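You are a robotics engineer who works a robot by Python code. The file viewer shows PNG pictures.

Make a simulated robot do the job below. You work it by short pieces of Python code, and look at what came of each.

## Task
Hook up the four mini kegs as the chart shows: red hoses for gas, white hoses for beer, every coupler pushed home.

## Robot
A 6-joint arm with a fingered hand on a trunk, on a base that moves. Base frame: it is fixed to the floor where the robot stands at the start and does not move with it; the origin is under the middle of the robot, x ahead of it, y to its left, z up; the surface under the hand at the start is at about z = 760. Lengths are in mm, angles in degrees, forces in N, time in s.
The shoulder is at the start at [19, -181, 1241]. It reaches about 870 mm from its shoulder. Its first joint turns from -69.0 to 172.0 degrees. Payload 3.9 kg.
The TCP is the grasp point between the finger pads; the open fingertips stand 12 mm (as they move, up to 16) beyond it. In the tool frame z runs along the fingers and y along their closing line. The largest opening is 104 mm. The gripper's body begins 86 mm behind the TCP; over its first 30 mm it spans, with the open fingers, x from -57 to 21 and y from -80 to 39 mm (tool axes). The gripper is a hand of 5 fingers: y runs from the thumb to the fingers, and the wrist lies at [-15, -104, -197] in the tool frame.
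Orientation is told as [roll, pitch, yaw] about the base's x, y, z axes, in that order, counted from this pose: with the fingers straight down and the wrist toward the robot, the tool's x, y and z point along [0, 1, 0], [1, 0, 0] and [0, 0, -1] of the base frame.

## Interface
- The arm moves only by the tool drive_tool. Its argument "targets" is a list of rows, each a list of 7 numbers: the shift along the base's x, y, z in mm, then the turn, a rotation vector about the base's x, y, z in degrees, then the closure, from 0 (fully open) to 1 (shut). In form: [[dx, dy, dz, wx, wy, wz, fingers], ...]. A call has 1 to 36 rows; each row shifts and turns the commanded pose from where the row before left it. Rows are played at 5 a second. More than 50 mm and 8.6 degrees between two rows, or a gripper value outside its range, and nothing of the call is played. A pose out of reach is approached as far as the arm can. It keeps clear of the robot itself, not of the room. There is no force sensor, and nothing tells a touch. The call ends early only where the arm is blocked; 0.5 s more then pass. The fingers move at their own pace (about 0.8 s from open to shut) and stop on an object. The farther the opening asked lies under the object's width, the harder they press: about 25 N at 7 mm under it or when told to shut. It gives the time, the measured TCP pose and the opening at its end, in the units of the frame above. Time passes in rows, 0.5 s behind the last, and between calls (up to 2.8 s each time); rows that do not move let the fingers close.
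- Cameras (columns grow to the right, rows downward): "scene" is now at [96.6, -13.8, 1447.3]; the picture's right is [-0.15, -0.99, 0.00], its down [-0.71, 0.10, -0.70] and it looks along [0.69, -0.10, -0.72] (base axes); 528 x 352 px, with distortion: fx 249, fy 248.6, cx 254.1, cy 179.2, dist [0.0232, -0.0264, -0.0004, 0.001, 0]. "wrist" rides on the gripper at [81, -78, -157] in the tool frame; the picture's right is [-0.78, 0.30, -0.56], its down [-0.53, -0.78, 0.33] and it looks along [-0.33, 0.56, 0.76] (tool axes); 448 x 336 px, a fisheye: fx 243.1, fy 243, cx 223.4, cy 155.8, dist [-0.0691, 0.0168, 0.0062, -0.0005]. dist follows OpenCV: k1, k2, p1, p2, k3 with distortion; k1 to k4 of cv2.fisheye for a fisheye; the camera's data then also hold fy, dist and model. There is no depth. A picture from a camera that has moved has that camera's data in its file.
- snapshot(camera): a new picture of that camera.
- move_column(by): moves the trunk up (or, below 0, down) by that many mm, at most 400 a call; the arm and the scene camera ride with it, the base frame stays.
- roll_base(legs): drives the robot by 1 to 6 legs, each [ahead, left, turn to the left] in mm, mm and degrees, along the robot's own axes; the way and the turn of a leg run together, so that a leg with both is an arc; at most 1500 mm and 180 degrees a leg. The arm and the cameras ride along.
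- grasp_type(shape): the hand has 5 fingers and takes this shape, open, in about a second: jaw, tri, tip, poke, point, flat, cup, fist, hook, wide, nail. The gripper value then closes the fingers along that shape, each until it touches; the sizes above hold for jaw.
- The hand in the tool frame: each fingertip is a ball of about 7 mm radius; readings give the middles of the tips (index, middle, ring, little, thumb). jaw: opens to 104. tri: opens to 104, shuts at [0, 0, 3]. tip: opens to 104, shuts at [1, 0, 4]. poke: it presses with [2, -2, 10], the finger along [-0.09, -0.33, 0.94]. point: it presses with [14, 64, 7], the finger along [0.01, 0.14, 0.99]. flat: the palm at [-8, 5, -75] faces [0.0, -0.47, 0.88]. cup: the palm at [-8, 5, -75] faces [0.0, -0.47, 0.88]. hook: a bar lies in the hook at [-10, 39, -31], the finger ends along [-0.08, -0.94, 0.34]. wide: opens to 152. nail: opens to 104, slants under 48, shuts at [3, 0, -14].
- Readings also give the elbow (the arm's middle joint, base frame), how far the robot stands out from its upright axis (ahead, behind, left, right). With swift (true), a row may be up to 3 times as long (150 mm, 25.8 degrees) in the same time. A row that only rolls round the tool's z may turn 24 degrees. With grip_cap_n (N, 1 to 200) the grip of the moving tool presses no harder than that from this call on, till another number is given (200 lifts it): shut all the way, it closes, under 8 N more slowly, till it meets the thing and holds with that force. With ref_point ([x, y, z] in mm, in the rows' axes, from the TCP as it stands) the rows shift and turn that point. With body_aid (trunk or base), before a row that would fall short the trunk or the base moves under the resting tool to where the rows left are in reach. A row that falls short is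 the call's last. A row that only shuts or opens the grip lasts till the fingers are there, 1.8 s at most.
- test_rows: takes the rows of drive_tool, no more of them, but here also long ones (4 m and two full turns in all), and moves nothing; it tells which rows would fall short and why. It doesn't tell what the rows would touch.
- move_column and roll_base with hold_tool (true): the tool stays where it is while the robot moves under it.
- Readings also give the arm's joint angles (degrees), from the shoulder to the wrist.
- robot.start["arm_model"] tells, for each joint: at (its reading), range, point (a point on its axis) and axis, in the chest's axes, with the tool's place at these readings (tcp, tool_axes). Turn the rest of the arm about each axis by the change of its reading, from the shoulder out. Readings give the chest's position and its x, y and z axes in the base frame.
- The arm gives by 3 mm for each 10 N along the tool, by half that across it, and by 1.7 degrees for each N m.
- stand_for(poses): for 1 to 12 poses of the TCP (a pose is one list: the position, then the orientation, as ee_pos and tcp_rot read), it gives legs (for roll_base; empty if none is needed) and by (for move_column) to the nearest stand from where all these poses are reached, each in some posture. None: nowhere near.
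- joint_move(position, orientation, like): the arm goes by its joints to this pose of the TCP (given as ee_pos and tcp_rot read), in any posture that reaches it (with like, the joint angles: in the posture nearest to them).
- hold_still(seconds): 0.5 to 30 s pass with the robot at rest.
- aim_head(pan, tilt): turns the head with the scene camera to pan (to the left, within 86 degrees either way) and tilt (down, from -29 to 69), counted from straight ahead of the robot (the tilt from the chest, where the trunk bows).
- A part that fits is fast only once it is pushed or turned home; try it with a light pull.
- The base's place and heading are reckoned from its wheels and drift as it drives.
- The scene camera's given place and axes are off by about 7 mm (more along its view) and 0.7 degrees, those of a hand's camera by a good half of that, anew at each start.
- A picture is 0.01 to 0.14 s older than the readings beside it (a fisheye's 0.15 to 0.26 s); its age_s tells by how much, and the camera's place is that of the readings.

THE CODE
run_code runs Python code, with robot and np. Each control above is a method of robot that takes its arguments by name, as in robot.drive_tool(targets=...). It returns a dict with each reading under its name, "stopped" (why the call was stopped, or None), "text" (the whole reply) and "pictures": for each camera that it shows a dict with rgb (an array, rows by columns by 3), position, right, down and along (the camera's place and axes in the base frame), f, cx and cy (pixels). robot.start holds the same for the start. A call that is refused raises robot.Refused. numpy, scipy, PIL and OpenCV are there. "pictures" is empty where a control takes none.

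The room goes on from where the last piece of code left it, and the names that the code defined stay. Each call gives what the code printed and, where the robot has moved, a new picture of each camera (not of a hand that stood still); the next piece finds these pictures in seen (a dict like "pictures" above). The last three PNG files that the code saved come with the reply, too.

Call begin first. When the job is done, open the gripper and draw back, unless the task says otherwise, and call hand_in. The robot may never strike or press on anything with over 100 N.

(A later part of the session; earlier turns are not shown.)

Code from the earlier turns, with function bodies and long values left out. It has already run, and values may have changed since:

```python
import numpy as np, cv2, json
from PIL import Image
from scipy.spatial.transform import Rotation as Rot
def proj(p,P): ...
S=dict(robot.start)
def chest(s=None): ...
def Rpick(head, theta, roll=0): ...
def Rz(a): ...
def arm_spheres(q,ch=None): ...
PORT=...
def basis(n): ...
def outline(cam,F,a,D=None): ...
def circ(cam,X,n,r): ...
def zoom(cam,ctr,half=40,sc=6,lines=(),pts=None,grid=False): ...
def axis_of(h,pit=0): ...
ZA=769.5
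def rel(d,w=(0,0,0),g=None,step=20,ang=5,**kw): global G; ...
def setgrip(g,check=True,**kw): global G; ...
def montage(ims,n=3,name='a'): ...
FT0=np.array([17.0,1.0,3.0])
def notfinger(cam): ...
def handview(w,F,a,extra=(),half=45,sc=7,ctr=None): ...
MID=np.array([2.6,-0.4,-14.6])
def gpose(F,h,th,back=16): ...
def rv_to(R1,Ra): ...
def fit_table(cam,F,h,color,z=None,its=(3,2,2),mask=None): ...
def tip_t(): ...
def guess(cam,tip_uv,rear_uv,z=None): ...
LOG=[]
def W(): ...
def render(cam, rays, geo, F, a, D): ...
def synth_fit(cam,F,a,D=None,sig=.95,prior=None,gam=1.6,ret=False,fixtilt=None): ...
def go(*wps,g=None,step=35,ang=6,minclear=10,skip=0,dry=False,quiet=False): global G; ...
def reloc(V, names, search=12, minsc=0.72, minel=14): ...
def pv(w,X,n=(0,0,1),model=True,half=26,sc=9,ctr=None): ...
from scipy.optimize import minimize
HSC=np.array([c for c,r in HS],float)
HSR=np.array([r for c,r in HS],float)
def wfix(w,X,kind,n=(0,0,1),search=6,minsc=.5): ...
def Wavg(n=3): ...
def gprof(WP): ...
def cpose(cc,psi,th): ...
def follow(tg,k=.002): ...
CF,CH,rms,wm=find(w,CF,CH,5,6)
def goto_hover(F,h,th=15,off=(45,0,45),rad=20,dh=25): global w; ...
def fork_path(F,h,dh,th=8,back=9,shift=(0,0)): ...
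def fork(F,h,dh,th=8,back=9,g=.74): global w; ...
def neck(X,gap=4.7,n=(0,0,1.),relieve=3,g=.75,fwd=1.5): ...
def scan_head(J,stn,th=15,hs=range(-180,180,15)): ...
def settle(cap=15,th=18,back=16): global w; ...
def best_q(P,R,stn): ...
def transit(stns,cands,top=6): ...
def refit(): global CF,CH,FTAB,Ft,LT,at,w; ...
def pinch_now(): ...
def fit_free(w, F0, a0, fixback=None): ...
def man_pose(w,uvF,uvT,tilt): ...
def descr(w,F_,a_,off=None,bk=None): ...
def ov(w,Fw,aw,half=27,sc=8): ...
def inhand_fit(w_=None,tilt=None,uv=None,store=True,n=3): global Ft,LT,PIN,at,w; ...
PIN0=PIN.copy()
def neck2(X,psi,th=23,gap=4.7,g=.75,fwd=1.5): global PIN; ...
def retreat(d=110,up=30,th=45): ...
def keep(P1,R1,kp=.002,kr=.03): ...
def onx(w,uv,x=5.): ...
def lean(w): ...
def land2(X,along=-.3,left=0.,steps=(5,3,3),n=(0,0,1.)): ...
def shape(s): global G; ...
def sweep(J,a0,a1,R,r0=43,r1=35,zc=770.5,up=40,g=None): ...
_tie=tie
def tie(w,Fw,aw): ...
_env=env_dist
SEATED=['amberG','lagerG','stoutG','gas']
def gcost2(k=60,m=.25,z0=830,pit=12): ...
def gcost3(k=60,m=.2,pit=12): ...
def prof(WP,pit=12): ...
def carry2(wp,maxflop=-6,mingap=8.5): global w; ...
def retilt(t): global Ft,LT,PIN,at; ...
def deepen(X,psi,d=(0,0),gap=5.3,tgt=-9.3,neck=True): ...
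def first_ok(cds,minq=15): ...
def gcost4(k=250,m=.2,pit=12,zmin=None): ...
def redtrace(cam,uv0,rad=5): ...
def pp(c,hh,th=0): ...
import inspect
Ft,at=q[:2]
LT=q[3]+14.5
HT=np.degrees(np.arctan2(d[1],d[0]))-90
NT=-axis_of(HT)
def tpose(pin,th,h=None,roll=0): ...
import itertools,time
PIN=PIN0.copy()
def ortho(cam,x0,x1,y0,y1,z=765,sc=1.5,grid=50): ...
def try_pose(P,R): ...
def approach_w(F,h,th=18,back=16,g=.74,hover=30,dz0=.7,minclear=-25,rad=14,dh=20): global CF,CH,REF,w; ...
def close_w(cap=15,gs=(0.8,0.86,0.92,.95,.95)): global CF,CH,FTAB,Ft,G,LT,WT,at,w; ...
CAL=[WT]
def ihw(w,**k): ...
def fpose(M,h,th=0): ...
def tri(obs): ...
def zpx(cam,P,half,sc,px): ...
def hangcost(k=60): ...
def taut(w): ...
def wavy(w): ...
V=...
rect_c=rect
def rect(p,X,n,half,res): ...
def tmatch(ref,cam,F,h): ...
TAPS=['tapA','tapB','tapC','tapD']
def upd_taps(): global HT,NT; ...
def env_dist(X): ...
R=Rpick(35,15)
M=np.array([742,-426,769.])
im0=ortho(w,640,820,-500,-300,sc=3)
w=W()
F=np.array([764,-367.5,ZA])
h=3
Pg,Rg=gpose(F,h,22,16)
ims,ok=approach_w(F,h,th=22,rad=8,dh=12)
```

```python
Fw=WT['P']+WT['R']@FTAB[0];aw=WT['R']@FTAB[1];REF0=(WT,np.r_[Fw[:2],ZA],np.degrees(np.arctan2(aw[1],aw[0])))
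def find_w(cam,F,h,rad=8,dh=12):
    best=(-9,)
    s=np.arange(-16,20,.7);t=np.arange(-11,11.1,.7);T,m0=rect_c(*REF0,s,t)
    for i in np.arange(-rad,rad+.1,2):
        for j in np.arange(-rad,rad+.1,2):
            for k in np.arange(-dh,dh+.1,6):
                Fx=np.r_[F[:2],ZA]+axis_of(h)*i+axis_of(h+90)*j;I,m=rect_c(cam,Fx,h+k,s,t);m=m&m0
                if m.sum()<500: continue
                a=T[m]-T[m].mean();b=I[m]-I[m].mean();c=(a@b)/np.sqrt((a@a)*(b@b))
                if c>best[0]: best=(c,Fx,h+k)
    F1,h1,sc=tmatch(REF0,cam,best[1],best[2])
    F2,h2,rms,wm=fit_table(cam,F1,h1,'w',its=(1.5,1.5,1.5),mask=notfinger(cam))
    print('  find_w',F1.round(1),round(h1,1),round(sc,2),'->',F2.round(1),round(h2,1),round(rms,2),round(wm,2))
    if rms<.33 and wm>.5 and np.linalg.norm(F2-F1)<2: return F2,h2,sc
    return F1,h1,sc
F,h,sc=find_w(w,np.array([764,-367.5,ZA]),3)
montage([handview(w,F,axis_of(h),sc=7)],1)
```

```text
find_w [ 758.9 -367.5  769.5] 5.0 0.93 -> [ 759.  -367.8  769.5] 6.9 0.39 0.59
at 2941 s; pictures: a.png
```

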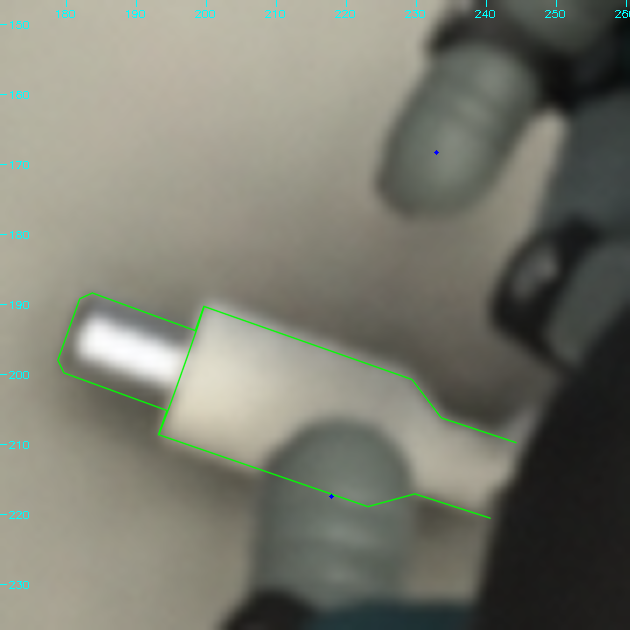

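```python
def approach_w(F,h,th=22,back=16,g=.74,hover=30,dz0=.7,minclear=-25,rad=8,dh=12):
    global w,CF,CH,REF
    setgrip(g);Pg,Rg=gpose(F,h,th,back);go((Pg+[0,0,hover]-axis_of(h)*6,Rg),minclear=minclear,step=25,quiet=True)
    w=W();F,h,sc=find_w(w,F,h,rad,dh)
    ims=[handview(w,F,axis_of(h),sc=5)];CF,CH=F,h;REF=(w,F,h)
    if sc<.78: print('poor fit');return ims,False
    for dz in (9,0):
        Pg,Rg=gpose(F,h,th,back);rel(Pg-w['P']+[0,0,dz+dz0],rv_to(Rg,w['R']),step=8)
        w=W();F2,h2,sc=tmatch(REF,w,F,h);print('  match',F2.round(1),round(h2,1),round(sc,2))
        ims.append(handview(w,F2,axis_of(h2),sc=5))
        if sc>.7: F=(F+F2)/2 if np.linalg.norm(F-F2)<1.5 else F2
    CF,CH=F,h;Pg,Rg=gpose(F,h,th,back);rest=Pg-w['P']+[0,0,dz0];print('  rest',rest.round(1))
    if np.abs(rest).max()>1.2: rel(rest,step=4);w=W();rest=Pg-w['P']+[0,0,dz0];print('  rest',rest.round(1))
    return ims,bool(np.abs(rest).max()<2.2)
ims,ok=approach_w(F,h,rad=4,dh=6);print(ok)
if ok: ims.append(close_w(17))
montage(ims,4)
```

```text
find_w [ 758.4 -368.2  769.5] 4.7 0.95 -> [ 758.4 -368.3  769.5] 6.6 0.35 0.67
  match [ 759.3 -367.7  769.5] 5.7 0.97
  match [ 758.1 -368.2  769.5] 4.8 0.97
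  rest [ 0.8 -0.5 -2. ]
  rest [ 0.3 -0.  -1.4]
True
  closed [19.2 -0.3 -9.3] yaw -1.9 pitch 22.3 0.93 L 31.4 [[3.0, 11.6, -13.3], [3.2, -13.6, -15.9]] 11.5
at 2949 s; pictures: scene, wrist, a.png
```

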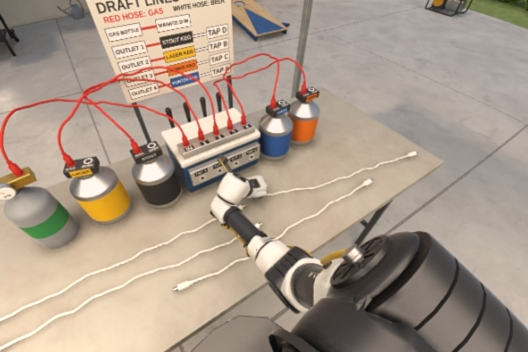

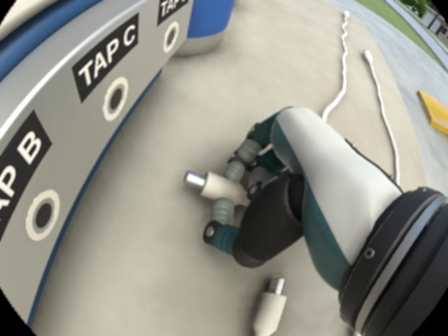

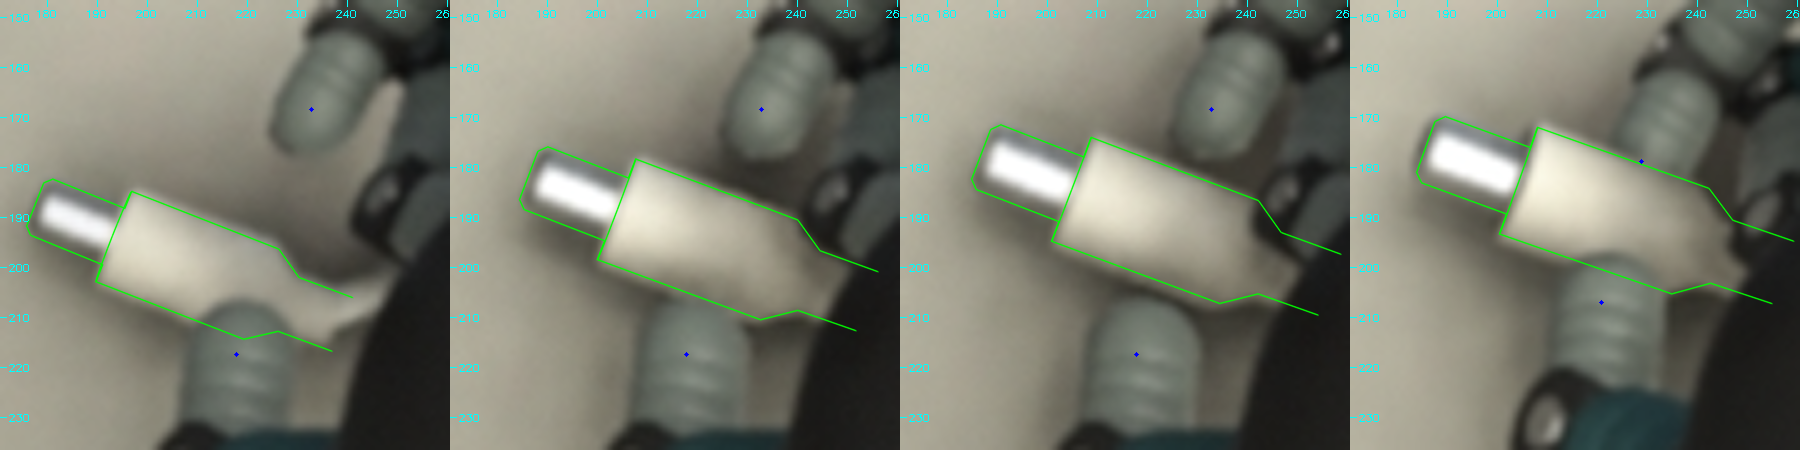

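```python
def track(w,ky=0.,store=True,ref=None):
    # in-hand change since the table: rotation about the pinch (pitch, with a share ky of yaw) and slide, from the tip's picture
    global Ft,at,LT
    w0,F0,a0=ref or (WT,FTAB[0],FTAB[1])
    def grid(F_,a_):
        c=w0['R'].T@(w0['position']-w0['P']);l=(F_-c)/np.linalg.norm(F_-c);e=np.cross(l,a_);e/=np.linalg.norm(e)
        Sg,Tg=np.meshgrid(np.arange(-5,15.6,.5),np.arange(-6,6.1,.5));return F_+Sg.reshape(-1,1)*a_+Tg.reshape(-1,1)*e
    def samp(cam,F_,a_):
        uv=proj(cam,cam['P']+grid(F_,a_)@cam['R'].T).astype(np.float32);g=cam['rgb'].astype(np.float32).mean(2)
        v=cv2.remap(g,uv[:,:1],uv[:,1:],cv2.INTER_CUBIC).ravel();v=v-v.mean();return v/np.linalg.norm(v)
    T=samp(w0,F0,a0);pv_=F0-a0*((F0-PIN0)@a0)
    def ps(x):
        Rr=Rot.from_rotvec([0,-x[0],-ky*x[0]],degrees=True).as_matrix();a_=Rr@a0;return pv_+Rr@(F0-pv_)+a_*x[1]+np.array([0,x[2],0]),a_
    f=lambda x:-(T@samp(w,*ps(x)))+.004*x[2]**2
    best=min([np.array([p,s_,0.]) for p in range(-24,13,3) for s_ in (-3,-1.5,0,1.5,3)],key=f)
    o=minimize(f,best,method='Nelder-Mead',options=dict(initial_simplex=best+np.r_[np.zeros((1,3)),np.diag([1.5,.5,.4])],xatol=.03,fatol=1e-4))
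    F_,a_=ps(o.x);print('   track dpitch %.1f slide %.1f dy %.1f score %.2f'%(*o.x,-o.fun),'tip',(F_+a_*14.5).round(1),'gap',S['finger_gap'])
    if store: Ft,at=F_,a_;LT=np.linalg.norm(tip_t()-PIN)
    return zoom(w,(205,183),30,7,outline(w,w['P']+w['R']@F_,w['R']@a_),None,True)
def Rtap(up=0.,th=None):
    pit=np.degrees(np.arcsin(at[2]));yaw=np.degrees(np.arctan2(at[1],at[0]*1.))
    R=Rpick(HT,pit+up if th is None else th);a=R@at;return Rz(HT-np.degrees(np.arctan2(a[1],a[0])))@R
X=PORT['tapC'];R=Rtap()
rel([0,2,20],step=10);w=Wavg(2);ims=[track(w)]
go((X+NT*32+[0,0,12]-R@tip_t(),R),step=12,minclear=-5);w=Wavg(2);ims.append(track(w))
R=Rtap();go((X+NT*22-R@tip_t(),R),step=8,minclear=-5);w=Wavg(3);ims.append(track(w))
w2=wfix(w,X,'t',NT);DX=w2['P']-w['P'];ims.append(cv2.resize(pv(w2,X,NT,half=40,sc=6,ctr=(185,175)),(420,420)))
montage(ims,4)
```

```text
track dpitch -0.5 slide -0.2 dy -0.0 score 0.99 tip [32.4 -0.7 -4.1] gap 11.3
go 6 {'ok': True, 'margin': 34, 'clear': (29, 'table', 2), 'dq': 2, 'q': [19, 13, 0, 75, -28, -81, 109]}
   track dpitch 0.1 slide -0.3 dy 0.2 score 0.95 tip [32.2 -0.5 -3.9] gap 11.3
go 3 {'ok': True, 'margin': 35, 'clear': (34, 'panel', 2), 'dq': 2, 'q': [21, 13, 0, 70, -29, -78, 110]}
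   track dpitch 0.1 slide -0.3 dy 0.2 score 0.95 tip [32.2 -0.5 -3.9] gap 11.3
   wrist ring [159.8 164.7] 0.75 [-0.8 -0.1 -0.1]
at 2954 s; pictures: scene, wrist, a.png
```

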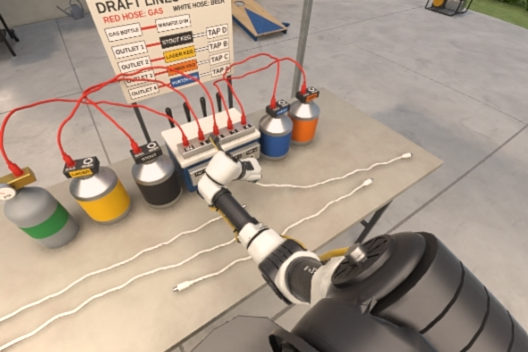

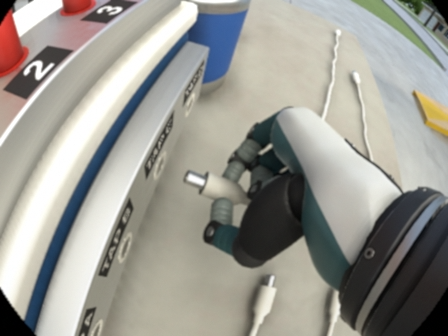

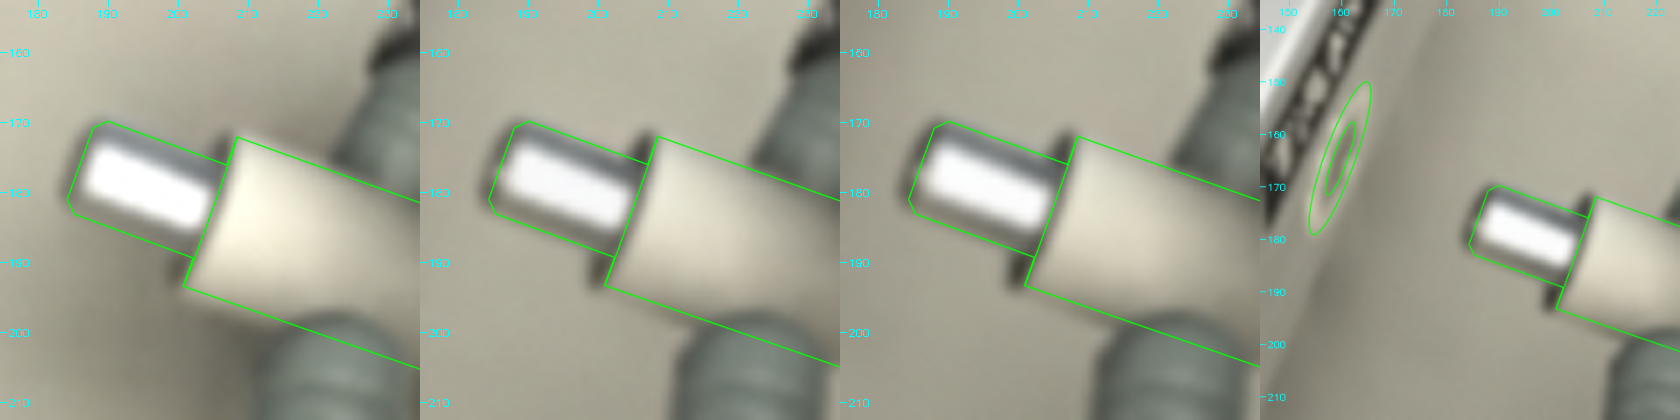

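```python
pics=[]
for cam in (WT,LOG[-7],w):
    pass
WL=w
for nm,cam in (('table',WT),('now',WL)):
    r=synth_fit(cam,cam['P']+cam['R']@FTAB[0],cam['R']@FTAB[1],ret=True);print(nm,'tilt %.1f'%r[2],r[3].round(2),round(r[5],1));pics.append(r[4])
def prof_face(cam,F_,a_):
    c=cam['R'].T@(cam['position']-cam['P']);l=(F_-c)/np.linalg.norm(F_-c);e=np.cross(l,a_);e/=np.linalg.norm(e)
    Sg,Tg=np.meshgrid(np.arange(-7,7,.05),np.arange(-12,12,.05));uv=proj(cam,cam['P']+(F_+Sg.reshape(-1,1)*a_+Tg.reshape(-1,1)*e)@cam['R'].T).astype(np.float32)
    return cv2.remap(cam['rgb'],uv[:,0].reshape(Sg.shape),uv[:,1].reshape(Sg.shape),cv2.INTER_CUBIC)
c=WT['R'].T@(WT['position']-WT['P']);l=(FTAB[0]-c)/np.linalg.norm(FTAB[0]-c);print('geom tilt',np.degrees(np.arcsin(-FTAB[1]@l)))
montage(pics,2,'b');montage([prof_face(cam,*FTAB) for cam in [WT,WL]+CAL],6)
```

```text
table tilt 0.6 [-0.07 -0.18  0.78  0.04] 493.1
now tilt 0.7 [-0.15 -0.96  2.21  0.15] 601.6
geom tilt 0.5627410409201454
at 2954 s; pictures: b.png, a.png
```

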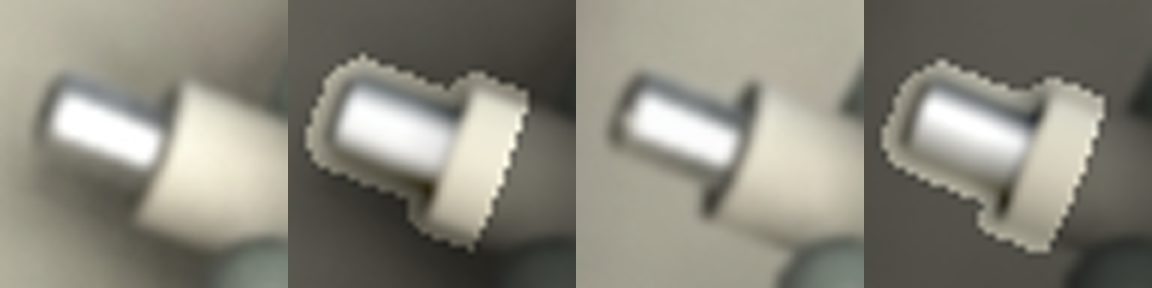

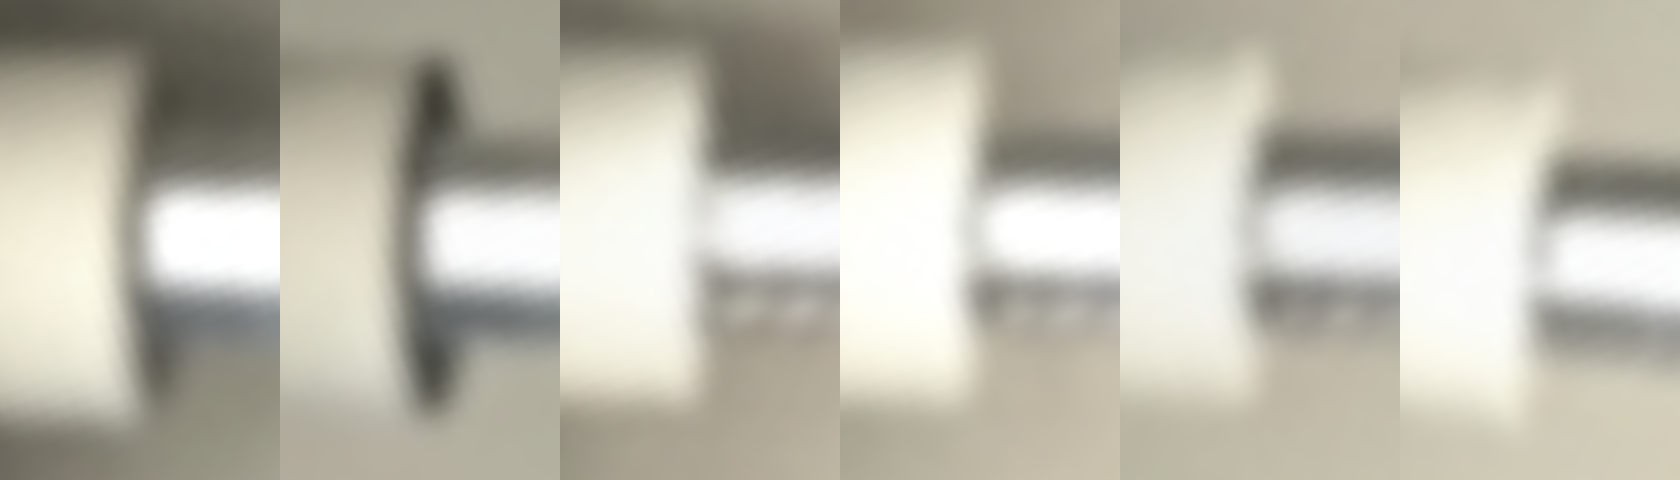

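```python
L_=[c for c in LOG[-16:]]
for i,c in enumerate(L_): print(i,c['P'].round(1),np.round(c['tips'][0],0))
def prof_w(cam,F,h): return prof_face(cam,cam['R'].T@(F-cam['P']),cam['R'].T@axis_of(h))
sel=[c for c in L_ if c['P'][2]<800 and c['P'][0]>730]
for c in sel:
    l=(CF-c['position']);l/=np.linalg.norm(l);print(c['P'].round(1),'geom tilt %.1f'%np.degrees(np.arcsin(-axis_of(CH)@l)))
montage([prof_w(c,CF,CH) for c in sel[-7:]],7)
```

```text
0 [ 680.  -398.8  860.4] [  2.  25. -14.]
1 [ 690.6 -300.   850. ] [  2.  25. -14.]
2 [ 699.7 -429.2  838.2] [  2.  25. -14.]
3 [ 688.8 -382.3  802.2] [  2.  25. -14.]
4 [ 741.5 -425.9  778.7] [  2.  22. -14.]
5 [ 743.8 -424.9  754. ] [  2.  22. -14.]
6 [ 691.  -432.3  809.1] [  2.  22. -14.]
7 [ 744.  -370.7  785.7] [  3.  21. -14.]
8 [ 738.9 -369.1  784.4] [  3.  21. -14.]
9 [ 746.4 -369.1  763.5] [  3.  21. -14.]
10 [ 744.8 -369.   757.1] [  3.  21. -14.]
11 [ 745.3 -369.5  756.5] [  3.  21. -14.]
12 [ 746.  -369.7  753.6] [  3.  12. -13.]
13 [ 745.5 -367.7  773.2] [  3.  12. -13.]
14 [ 756.2 -357.9  838.4] [  3.  12. -13.]
15 [ 767.3 -355.6  825.1] [  3.  12. -13.]
[ 741.5 -425.9  778.7] geom tilt -9.4
[ 743.8 -424.9  754. ] geom tilt -9.8
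[ 744.  -370.7  785.7] geom tilt 1.1
[ 738.9 -369.1  784.4] geom tilt -1.5
[ 746.4 -369.1  763.5] geom tilt 0.9
[ 744.8 -369.   757.1] geom tilt 0.3
[ 745.3 -369.5  756.5] geom tilt 0.4
[ 746.  -369.7  753.6] geom tilt 0.6
[ 745.5 -367.7  773.2] geom tilt 0.5
at 2954 s; pictures: a.png
```

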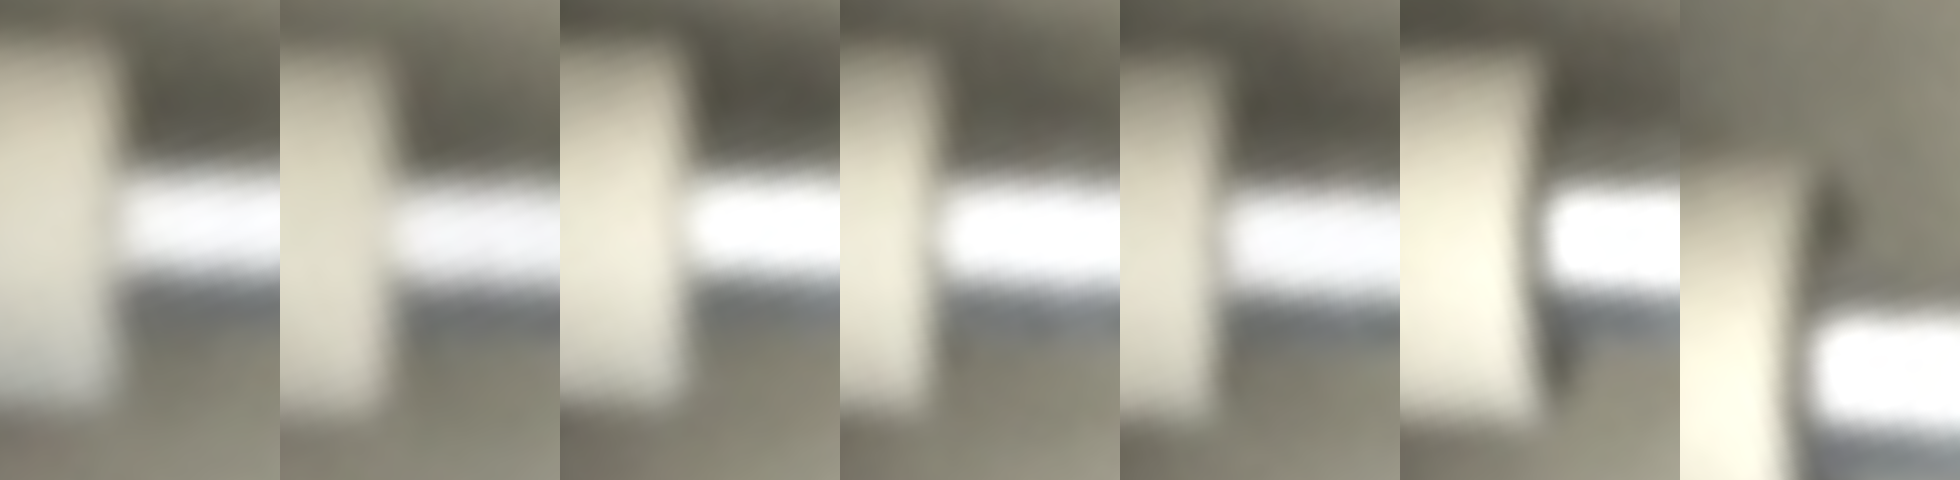

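```python
pics=[]
for nm,cam,F_,a_ in (('pre',L_[11],CF,axis_of(CH)),('now',WL,WL['P']+WL['R']@FTAB[0],WL['R']@FTAB[1])):
    cs=[]
    for t in (-3,0,3,6,9,12,15):
        l=F_-cam['position'];l/=np.linalg.norm(l);e=a_-l*(a_@l);e/=np.linalg.norm(e);a2=e*np.cos(np.radians(t))-l*np.sin(np.radians(t))
        r=synth_fit(cam,F_,a2,ret=True,fixtilt=0);cs.append(round(r[5]))
        if nm=='now' and t in (3,9,15): pics.append(r[4])
    print(nm,cs)
montage(pics,3)
```

```text
pre [324, 355, 327, 342, 380, 419, 464]
now [669, 631, 622, 581, 553, 522, 536]
at 2954 s; pictures: a.png
```

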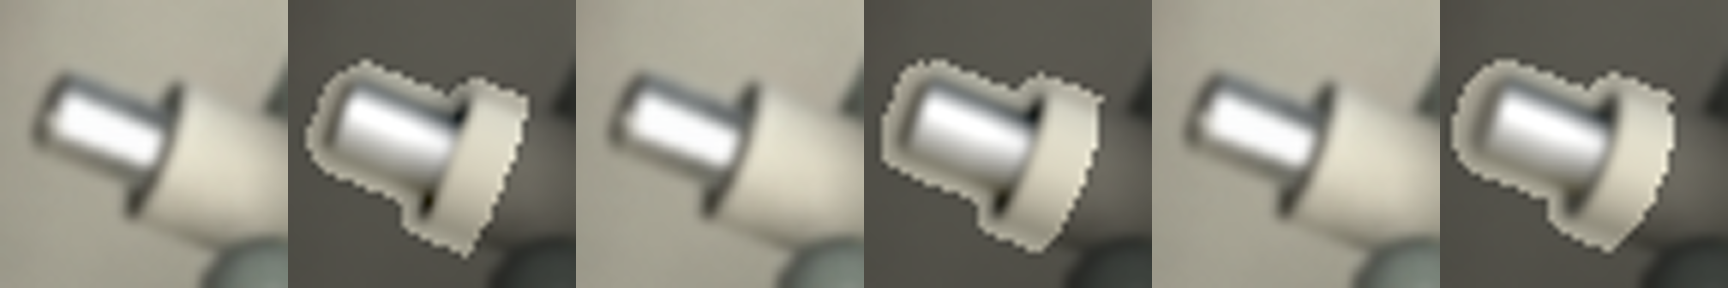

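```python
def table_tilt(t):
    global FTAB,Ft,at
    F0=WT['P']+WT['R']@FT0[0];a0=WT['R']@FT0[1];l=F0-WT['position'];l/=np.linalg.norm(l);e=a0-l*(a0@l);e/=np.linalg.norm(e)
    a2=e*np.cos(np.radians(t))-l*np.sin(np.radians(t));F2=F0+l*(27*max(a2[2],0)/l[2])
    FTAB=(WT['R'].T@(F2-WT['P']),WT['R'].T@a2);Ft,at=FTAB
    print('  Ft',Ft.round(1),'pitch %.1f yaw %.1f'%(np.degrees(np.arcsin(at[2])),np.degrees(np.arctan2(at[1],at[0]))),'tip',tip_t().round(1))
FT0=FTAB;table_tilt(10.);track(WL)
UP=np.array([0,0,1.]);LFT=np.cross(UP,-NT)
def stt(X,half=34,sc=6,model=True):
    global w,TT
    w=dict(W());w['P']=w['P']+DX;w['position']=w['position']+DX
    B=np.array([NT,np.cross(UP,-NT),UP]);TT=B@(w['P']+w['R']@tip_t()-X);pn=B@(w['P']+w['R']@PIN-X)
    print('tip out,left,up',TT.round(1),'| pinch',pn.round(1),'gap',S['finger_gap'],S['fingertips'][0],S['fingertips'][4])
    return zoom(w,(200,182),half,sc,[circ(w,X,NT,11.5)] if model else (),None,True)
def aim_t(X,out,left=0.,up=0.,R=None,its=3,tol=.7):
    for i in range(its+1):
        im=stt(X);e=np.array([out,left,up])-TT
        if i==its or (np.hypot(e[1],e[2])<tol and abs(e[0])<1.5): break
        rel(NT*e[0]+np.cross(UP,-NT)*e[1]+UP*e[2],rv_to(R,w['R']) if (i==0 and R is not None) else (0,0,0),step=6)
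    return im
R=Rtap(up=4);go((X+NT*20-R@tip_t(),R),step=8,ang=3,minclear=5);w=Wavg(3);ims=[track(w)]
w2=wfix(w,X,'t',NT);ims.append(cv2.resize(pv(w2,X,NT,half=40,sc=6,ctr=(185,175)),(420,420)))
montage(ims,2)
```

```text
Ft [ 20.7  -2.2 -13. ] pitch 13.7 yaw -6.0 tip [34.7 -3.6 -9.6]
   track dpitch 0.4 slide -0.3 dy 0.2 score 0.95 tip [34.3 -3.4 -9.5] gap 11.3
go 3 {'ok': True, 'margin': 33, 'clear': (30, 'panel', 5), 'dq': 3, 'q': [26, 12, 0, 64, -30, -82, 111]}
   track dpitch 0.7 slide -0.5 dy 0.3 score 0.91 tip [34.1 -3.3 -9.3] gap 11.3
   wrist ring [159.  166.3] 0.46 [ 0.2 -0.1  0.1]
at 2955 s; pictures: scene, wrist, a.png
```

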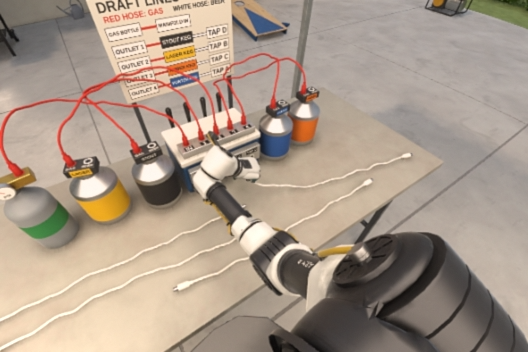

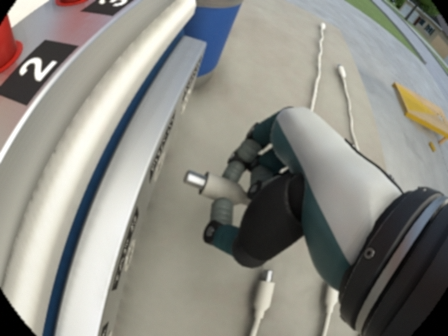

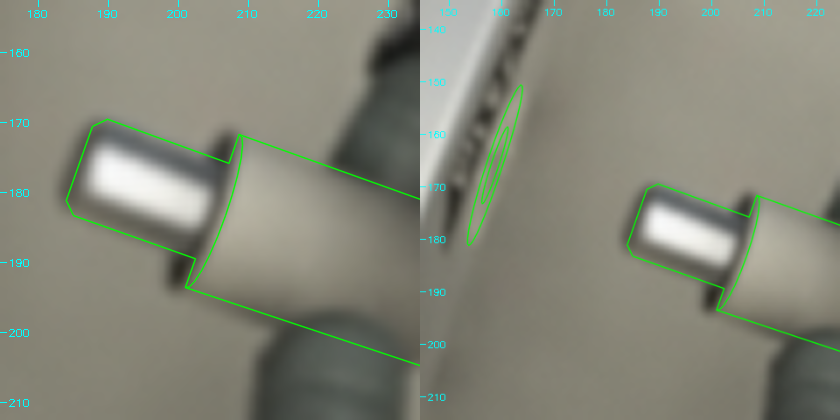

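```python
DX=np.array([-.4,-.1,0.])
ims=[aim_t(X,4)]
for d in (5,3,3):
    rel(-NT*d,step=3);ims.append(stt(X))
montage(ims,4)
```

```text
tip out,left,up [21.1  0.5  0.4] | pinch [52.4  0.7 -4.1] gap 11.3 [3.0, 11.6, -13.3] [3.2, -13.6, -15.9]
tip out,left,up [ 4.  -0.5 -0.4] | pinch [35.3 -0.3 -5. ] gap 11.3 [3.0, 11.6, -13.3] [3.2, -13.6, -15.9]
tip out,left,up [-0.4 -0.6 -0. ] | pinch [30.9 -0.5 -4.6] gap 11.3 [3.0, 11.6, -13.3] [3.2, -13.6, -15.9]
tip out,left,up [-1.8 -1.  -1.4] | pinch [29.5 -0.8 -5.9] gap 11.3 [3.0, 11.6, -13.3] [2.5, -13.5, -15.8]
tip out,left,up [-3.  -1.1 -0.1] | pinch [28.3 -0.9 -4.7] gap 11.3 [3.0, 11.6, -13.3] [2.2, -13.6, -16.1]
at 2961 s; pictures: scene, wrist, a.png
```

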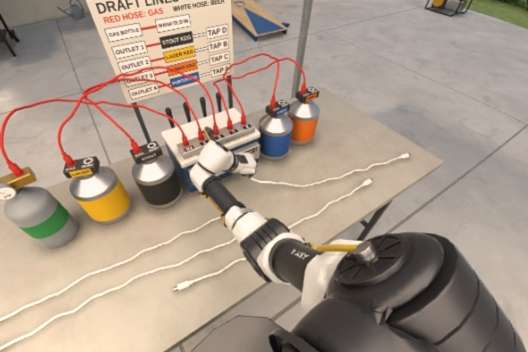

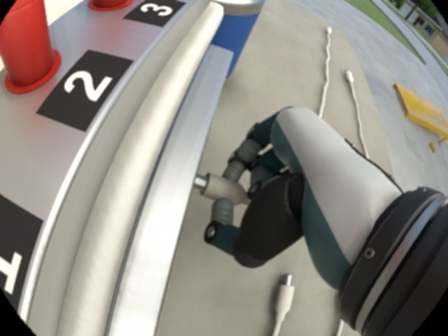

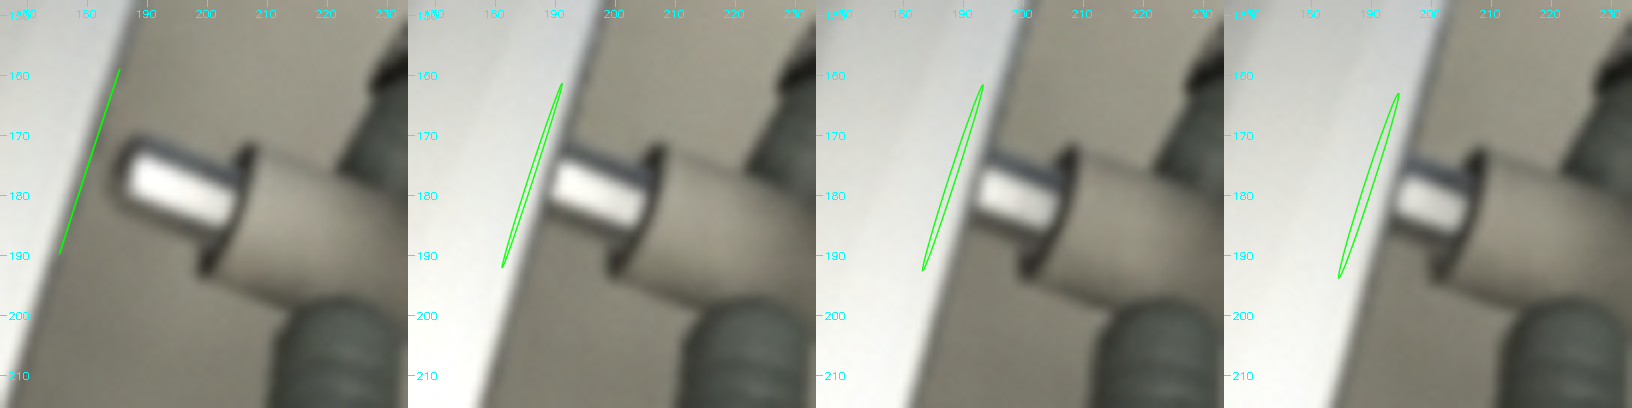

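```python
rel(NT*16,step=4);w=Wavg(3);ims=[cv2.resize(track(w),(408,408))]
ims.append(aim_t(X,4,left=1.2,up=2.6))
for d in (5,3):
    rel(-NT*d,step=3);ims.append(stt(X))
montage(ims,4)
```

```text
track dpitch -10.1 slide 1.4 dy 0.4 score 0.90 tip [ 36.9  -3.4 -15. ] gap 10.7
tip out,left,up [ 9.1 -0.3  6.2] | pinch [41.3 -0.2 -4.7] gap 10.7 [3.0, 11.6, -13.3] [4.7, -14.5, -16.5]
tip out,left,up [3.1 1.2 3.5] | pinch [35.3  1.3 -7.4] gap 10.7 [3.0, 11.6, -13.3] [4.7, -14.5, -16.5]
tip out,left,up [4.2 1.5 2.5] | pinch [36.4  1.6 -8.3] gap 10.7 [3.0, 11.6, -13.3] [4.7, -14.5, -16.5]
tip out,left,up [1.2 1.1 0.7] | pinch [ 33.4   1.3 -10.1] gap 10.8 [3.0, 11.6, -13.3] [3.1, -13.7, -16.3]
tip out,left,up [-0.4  0.   1.2] | pinch [31.8  0.3 -9.6] gap 10.8 [3.0, 11.6, -13.3] [2.6, -12.9, -15.8]
at 2967 s; pictures: scene, wrist, a.png
```

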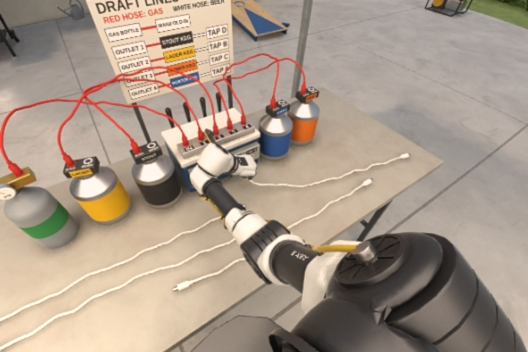

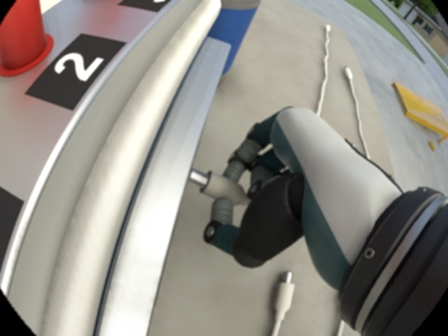

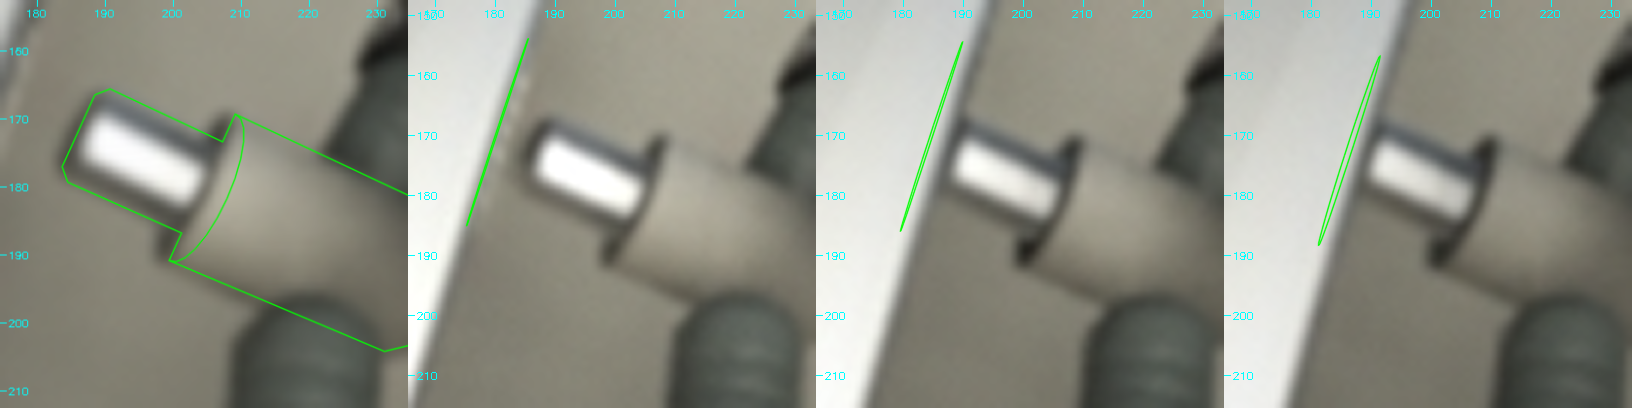

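```python
rel(NT*18+UP*4,step=4);w=Wavg(5)
def tilt_scan(cam,F_,a_,ts=(0,3,6,9,12,15,18),show=False):
    cs=[];rs=[]
    for t in ts:
        l=F_-cam['position'];l/=np.linalg.norm(l);e=a_-l*(a_@l);e/=np.linalg.norm(e);a2=e*np.cos(np.radians(t))-l*np.sin(np.radians(t))
        r=synth_fit(cam,F_,a2,ret=True,fixtilt=0);cs.append(r[5]);rs.append(r)
    cs=np.array(cs);i=int(np.argmin(cs));k=slice(max(i-2,0),i+3);c=np.polyfit(np.array(ts)[k],cs[k],2);tb=-c[1]/2/c[0] if c[0]>0 else ts[i]
    print('   scan',cs.round().astype(int).tolist(),'best %.1f'%tb);return tb,rs[i]
t0=time.time();track(w);tb,r=tilt_scan(w,w['P']+w['R']@Ft,w['R']@at);print(time.time()-t0)
F_=w['R'].T@(r[0]-w['P']);a_=w['R'].T@r[1]
montage([prof_face(w,F_,a_),prof_face(WL,*FT0)],2);Image.fromarray(r[4]).save('b.png')
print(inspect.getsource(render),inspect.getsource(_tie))
```

```text
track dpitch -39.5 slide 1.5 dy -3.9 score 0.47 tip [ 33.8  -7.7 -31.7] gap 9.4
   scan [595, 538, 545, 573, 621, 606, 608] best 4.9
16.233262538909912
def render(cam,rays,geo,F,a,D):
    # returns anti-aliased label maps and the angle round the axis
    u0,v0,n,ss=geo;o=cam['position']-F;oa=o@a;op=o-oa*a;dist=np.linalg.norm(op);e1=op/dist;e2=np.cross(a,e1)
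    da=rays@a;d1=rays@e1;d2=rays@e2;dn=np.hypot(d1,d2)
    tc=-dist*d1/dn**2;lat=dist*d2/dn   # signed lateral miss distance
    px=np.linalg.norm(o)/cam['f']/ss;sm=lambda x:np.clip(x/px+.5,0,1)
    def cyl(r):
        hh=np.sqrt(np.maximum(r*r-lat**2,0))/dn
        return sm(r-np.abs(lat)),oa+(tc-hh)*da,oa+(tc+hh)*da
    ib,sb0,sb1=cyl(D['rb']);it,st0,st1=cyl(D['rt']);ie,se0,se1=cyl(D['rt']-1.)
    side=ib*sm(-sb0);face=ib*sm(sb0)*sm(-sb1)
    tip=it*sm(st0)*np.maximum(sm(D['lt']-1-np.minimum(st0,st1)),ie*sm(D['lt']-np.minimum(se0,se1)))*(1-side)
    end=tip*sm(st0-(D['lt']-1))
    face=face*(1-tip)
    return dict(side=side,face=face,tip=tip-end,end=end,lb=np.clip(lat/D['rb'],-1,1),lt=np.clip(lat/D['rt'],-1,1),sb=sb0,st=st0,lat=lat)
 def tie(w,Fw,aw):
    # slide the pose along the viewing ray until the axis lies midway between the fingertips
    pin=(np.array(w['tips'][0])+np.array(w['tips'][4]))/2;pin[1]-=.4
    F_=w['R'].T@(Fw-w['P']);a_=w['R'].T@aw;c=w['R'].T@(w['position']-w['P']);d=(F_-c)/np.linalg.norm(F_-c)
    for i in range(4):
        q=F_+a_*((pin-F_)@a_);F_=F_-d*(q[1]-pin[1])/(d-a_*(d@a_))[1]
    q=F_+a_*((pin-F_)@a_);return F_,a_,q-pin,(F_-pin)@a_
at 2970 s; pictures: scene, wrist, a.png, b.png
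```

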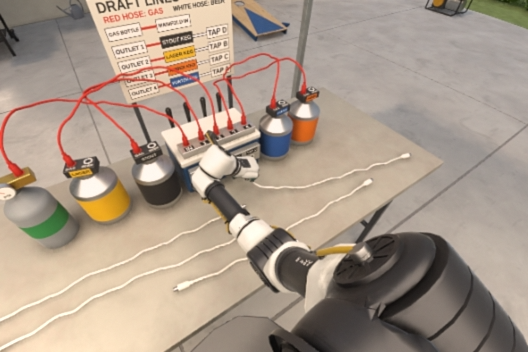

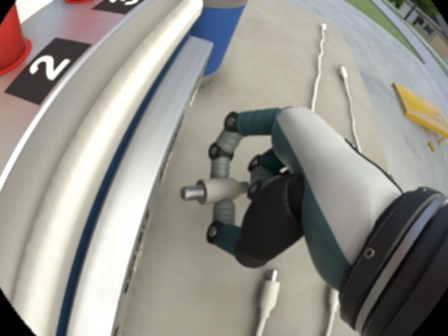

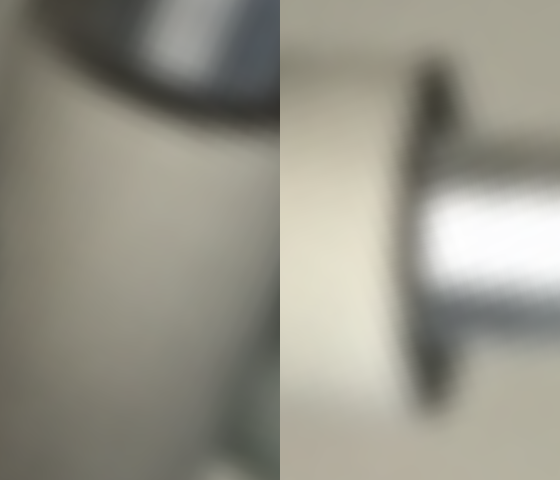

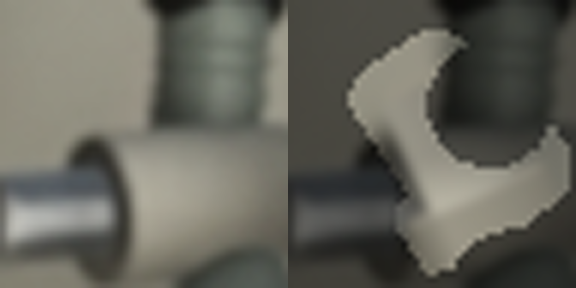

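```python
print(S['fingertips'])
R=Rpick(HT+18,12);M=np.array([738,-368,ZA+14])
go((M-R@MID,R),step=14,minclear=0);w=W();im=w['rgb'].copy()
M=w['P']+w['R']@MID;rel([0,0,ZA+2.5-M[2]],step=6);setgrip(.68);rel([-8,0,38],step=15);w=W();print(S['fingertips'])
montage([im,w['rgb']],2)
```

```text
[[13.1, 9.7, -14.1], [-8.0, -2.6, -58.8], [-24.9, -3.9, -64.7], [-36.6, -5.9, -70.2], [1.4, -12.9, -16.1]]
go 5 {'ok': True, 'margin': 35, 'clear': (14, 'table', 2), 'dq': 4, 'q': [15, 16, 0, 69, -21, -69, 90]}
[[2.2, 24.0, -13.9], [-8.7, -3.1, -47.6], [-25.1, -7.1, -55.4], [-36.4, -8.0, -61.9], [2.2, -25.5, -15.3]]
at 2976 s; pictures: scene, wrist, a.png
```

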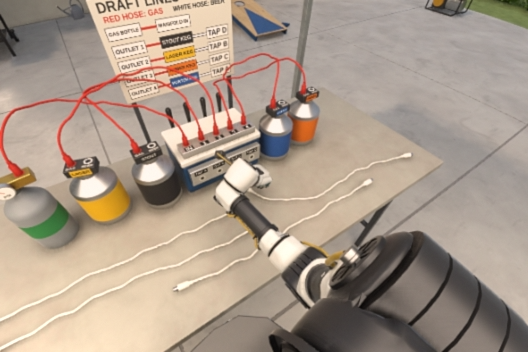

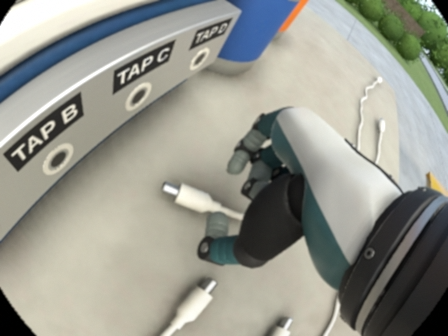

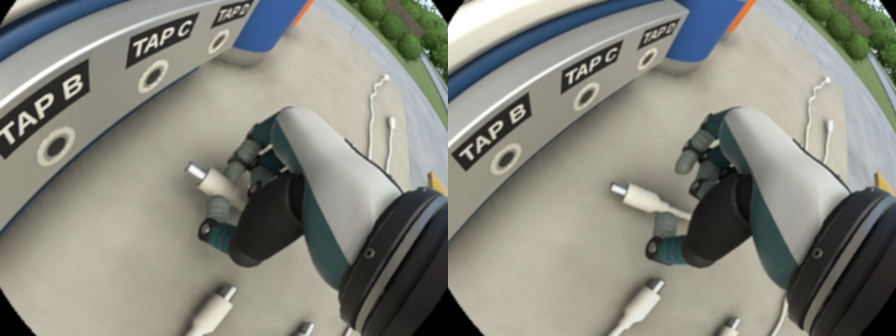

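```python
F,h=guess(w,(163,186),(212,206));print(F,h)
F,h,sc=find_w(w,F,h,6,12)
montage([ortho(w,660,820,-460,-300,sc=4,z=768),cv2.resize(zoom(w,proj(w,F)[0]+[15,8],45,5,outline(w,F,axis_of(h))),(640,640))],2)
```

```text
[ 756.76932738 -357.62854635  769.5       ] 26.422190048536184
  find_w [ 756.9 -356.9  769.5] 24.4 0.92 -> [ 757.4 -357.1  769.5] 27.2 0.43 0.79
at 2976 s; pictures: a.png
```

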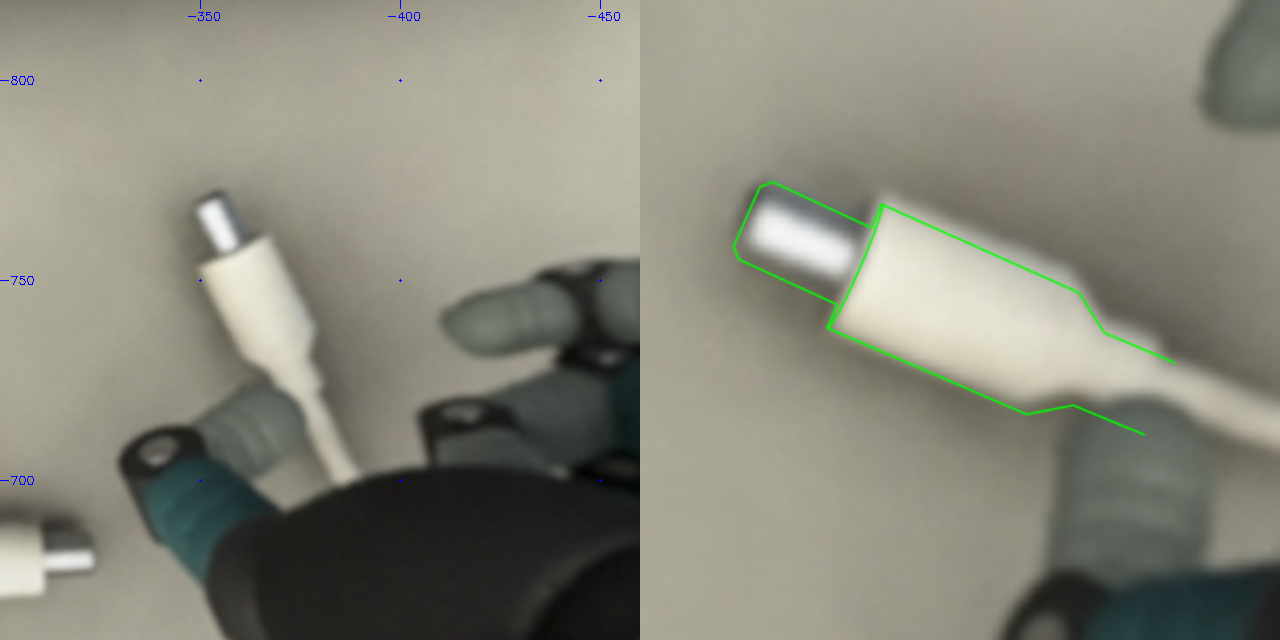

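```python
F=np.array([757.4,-357.3,ZA]);h=26.
wp,J=fork_path(F,h,-44,14,9);setgrip(.74)
go((wp[0][0]+[0,0,22],wp[0][1]),minclear=-8,step=20,quiet=True)
w=W();rel(wp[0][0]-w['P'],rv_to(wp[0][1],w['R']),step=7)
go(*wp[1:],step=8,ang=6,minclear=-10)
rel([0,0,22],step=8);rel(-axis_of(-10)*14+[0,0,10],(0,0,8),step=12);w=W()
F,h,sc=find_w(w,J+axis_of(-8)*38,-8,8,18)
montage([ortho(w,660,820,-460,-300,sc=4,z=768),cv2.resize(zoom(w,proj(w,F)[0]+[15,8],45,5,outline(w,F,axis_of(h))),(640,640))],2)
```

```text
go 9 {'ok': True, 'margin': 32, 'clear': (-29, 'box', 13), 'dq': 5, 'q': [36, 12, 0, 34, -30, -79, 129]}
Traceback (most recent call last):
  File "code498", line 5, in <module>
    go(*wp[1:],step=8,ang=6,minclear=-10)
    ~~^^^^^^^^^^^^^^^^^^^^^^^^^^^^^^^^^^^
  File "code103", line 20, in go
    assert pc['ok'] and pc['clear'][0]>=minclear,pc
           ^^^^^^^^^^^^^^^^^^^^^^^^^^^^^^^^^^^^^
AssertionError: {'ok': True, 'margin': 32, 'clear': (-29, 'box', 13), 'dq': 5, 'q': [36, 12, 0, 34, -30, -79, 129]}
at 2980 s; pictures: scene, wrist
```

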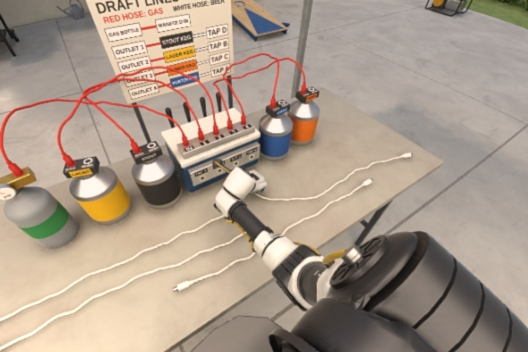

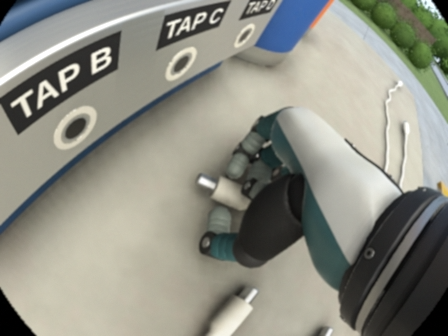

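```python
for hh,th in [(-5,16),(-5,19),(0,16),(0,18)]:
    p=gpose(J+axis_of(hh)*38,hh,th,16);q=try_pose(*p)[1];X_,r_=arm_spheres(q,chest());D=env_dist(X_);print(hh,th,round((D['box']-r_).min()),round((D['panel']-r_).min()))
print(HSC[13],HSR[13])
```

```text
-5 16 -4 33
-5 19 4 38
0 16 2 35
0 18 8 38
[  81.  -79. -159.] 28.0
at 2980 s; pictures: none, as the robot has not moved
```

```python
wp=[]
for a,hh in [(14,23),(2,19),(-10,15),(-16,13)]:
    R=Rpick(hh,17);M=J+axis_of(a)*27;M[2]=ZA+1.5;wp.append((M-R@MID,R))
go(*wp,step=6,ang=6,minclear=-3)
rel([0,3,0]);rel([0,0,22],step=8);rel(-axis_of(5)*14+[0,-3,10],(0,0,-6),step=12);w=W()
F,h,sc=find_w(w,J+axis_of(-2)*38,-2,8,18)
montage([ortho(w,660,820,-460,-300,sc=4,z=768),cv2.resize(zoom(w,proj(w,F)[0]+[15,8],45,5,outline(w,F,axis_of(h))),(640,640))],2)
```

```text
go 5 {'ok': True, 'margin': 38, 'clear': (1, 'table', 2), 'dq': 4, 'q': [18, 15, 0, 61, -25, -66, 104]}
  find_w [ 761.5 -367.5  769.5] 20.0 0.94 -> [ 762.1 -367.8  769.5] 21.4 0.43 0.73
at 2984 s; pictures: scene, wrist, a.png
```

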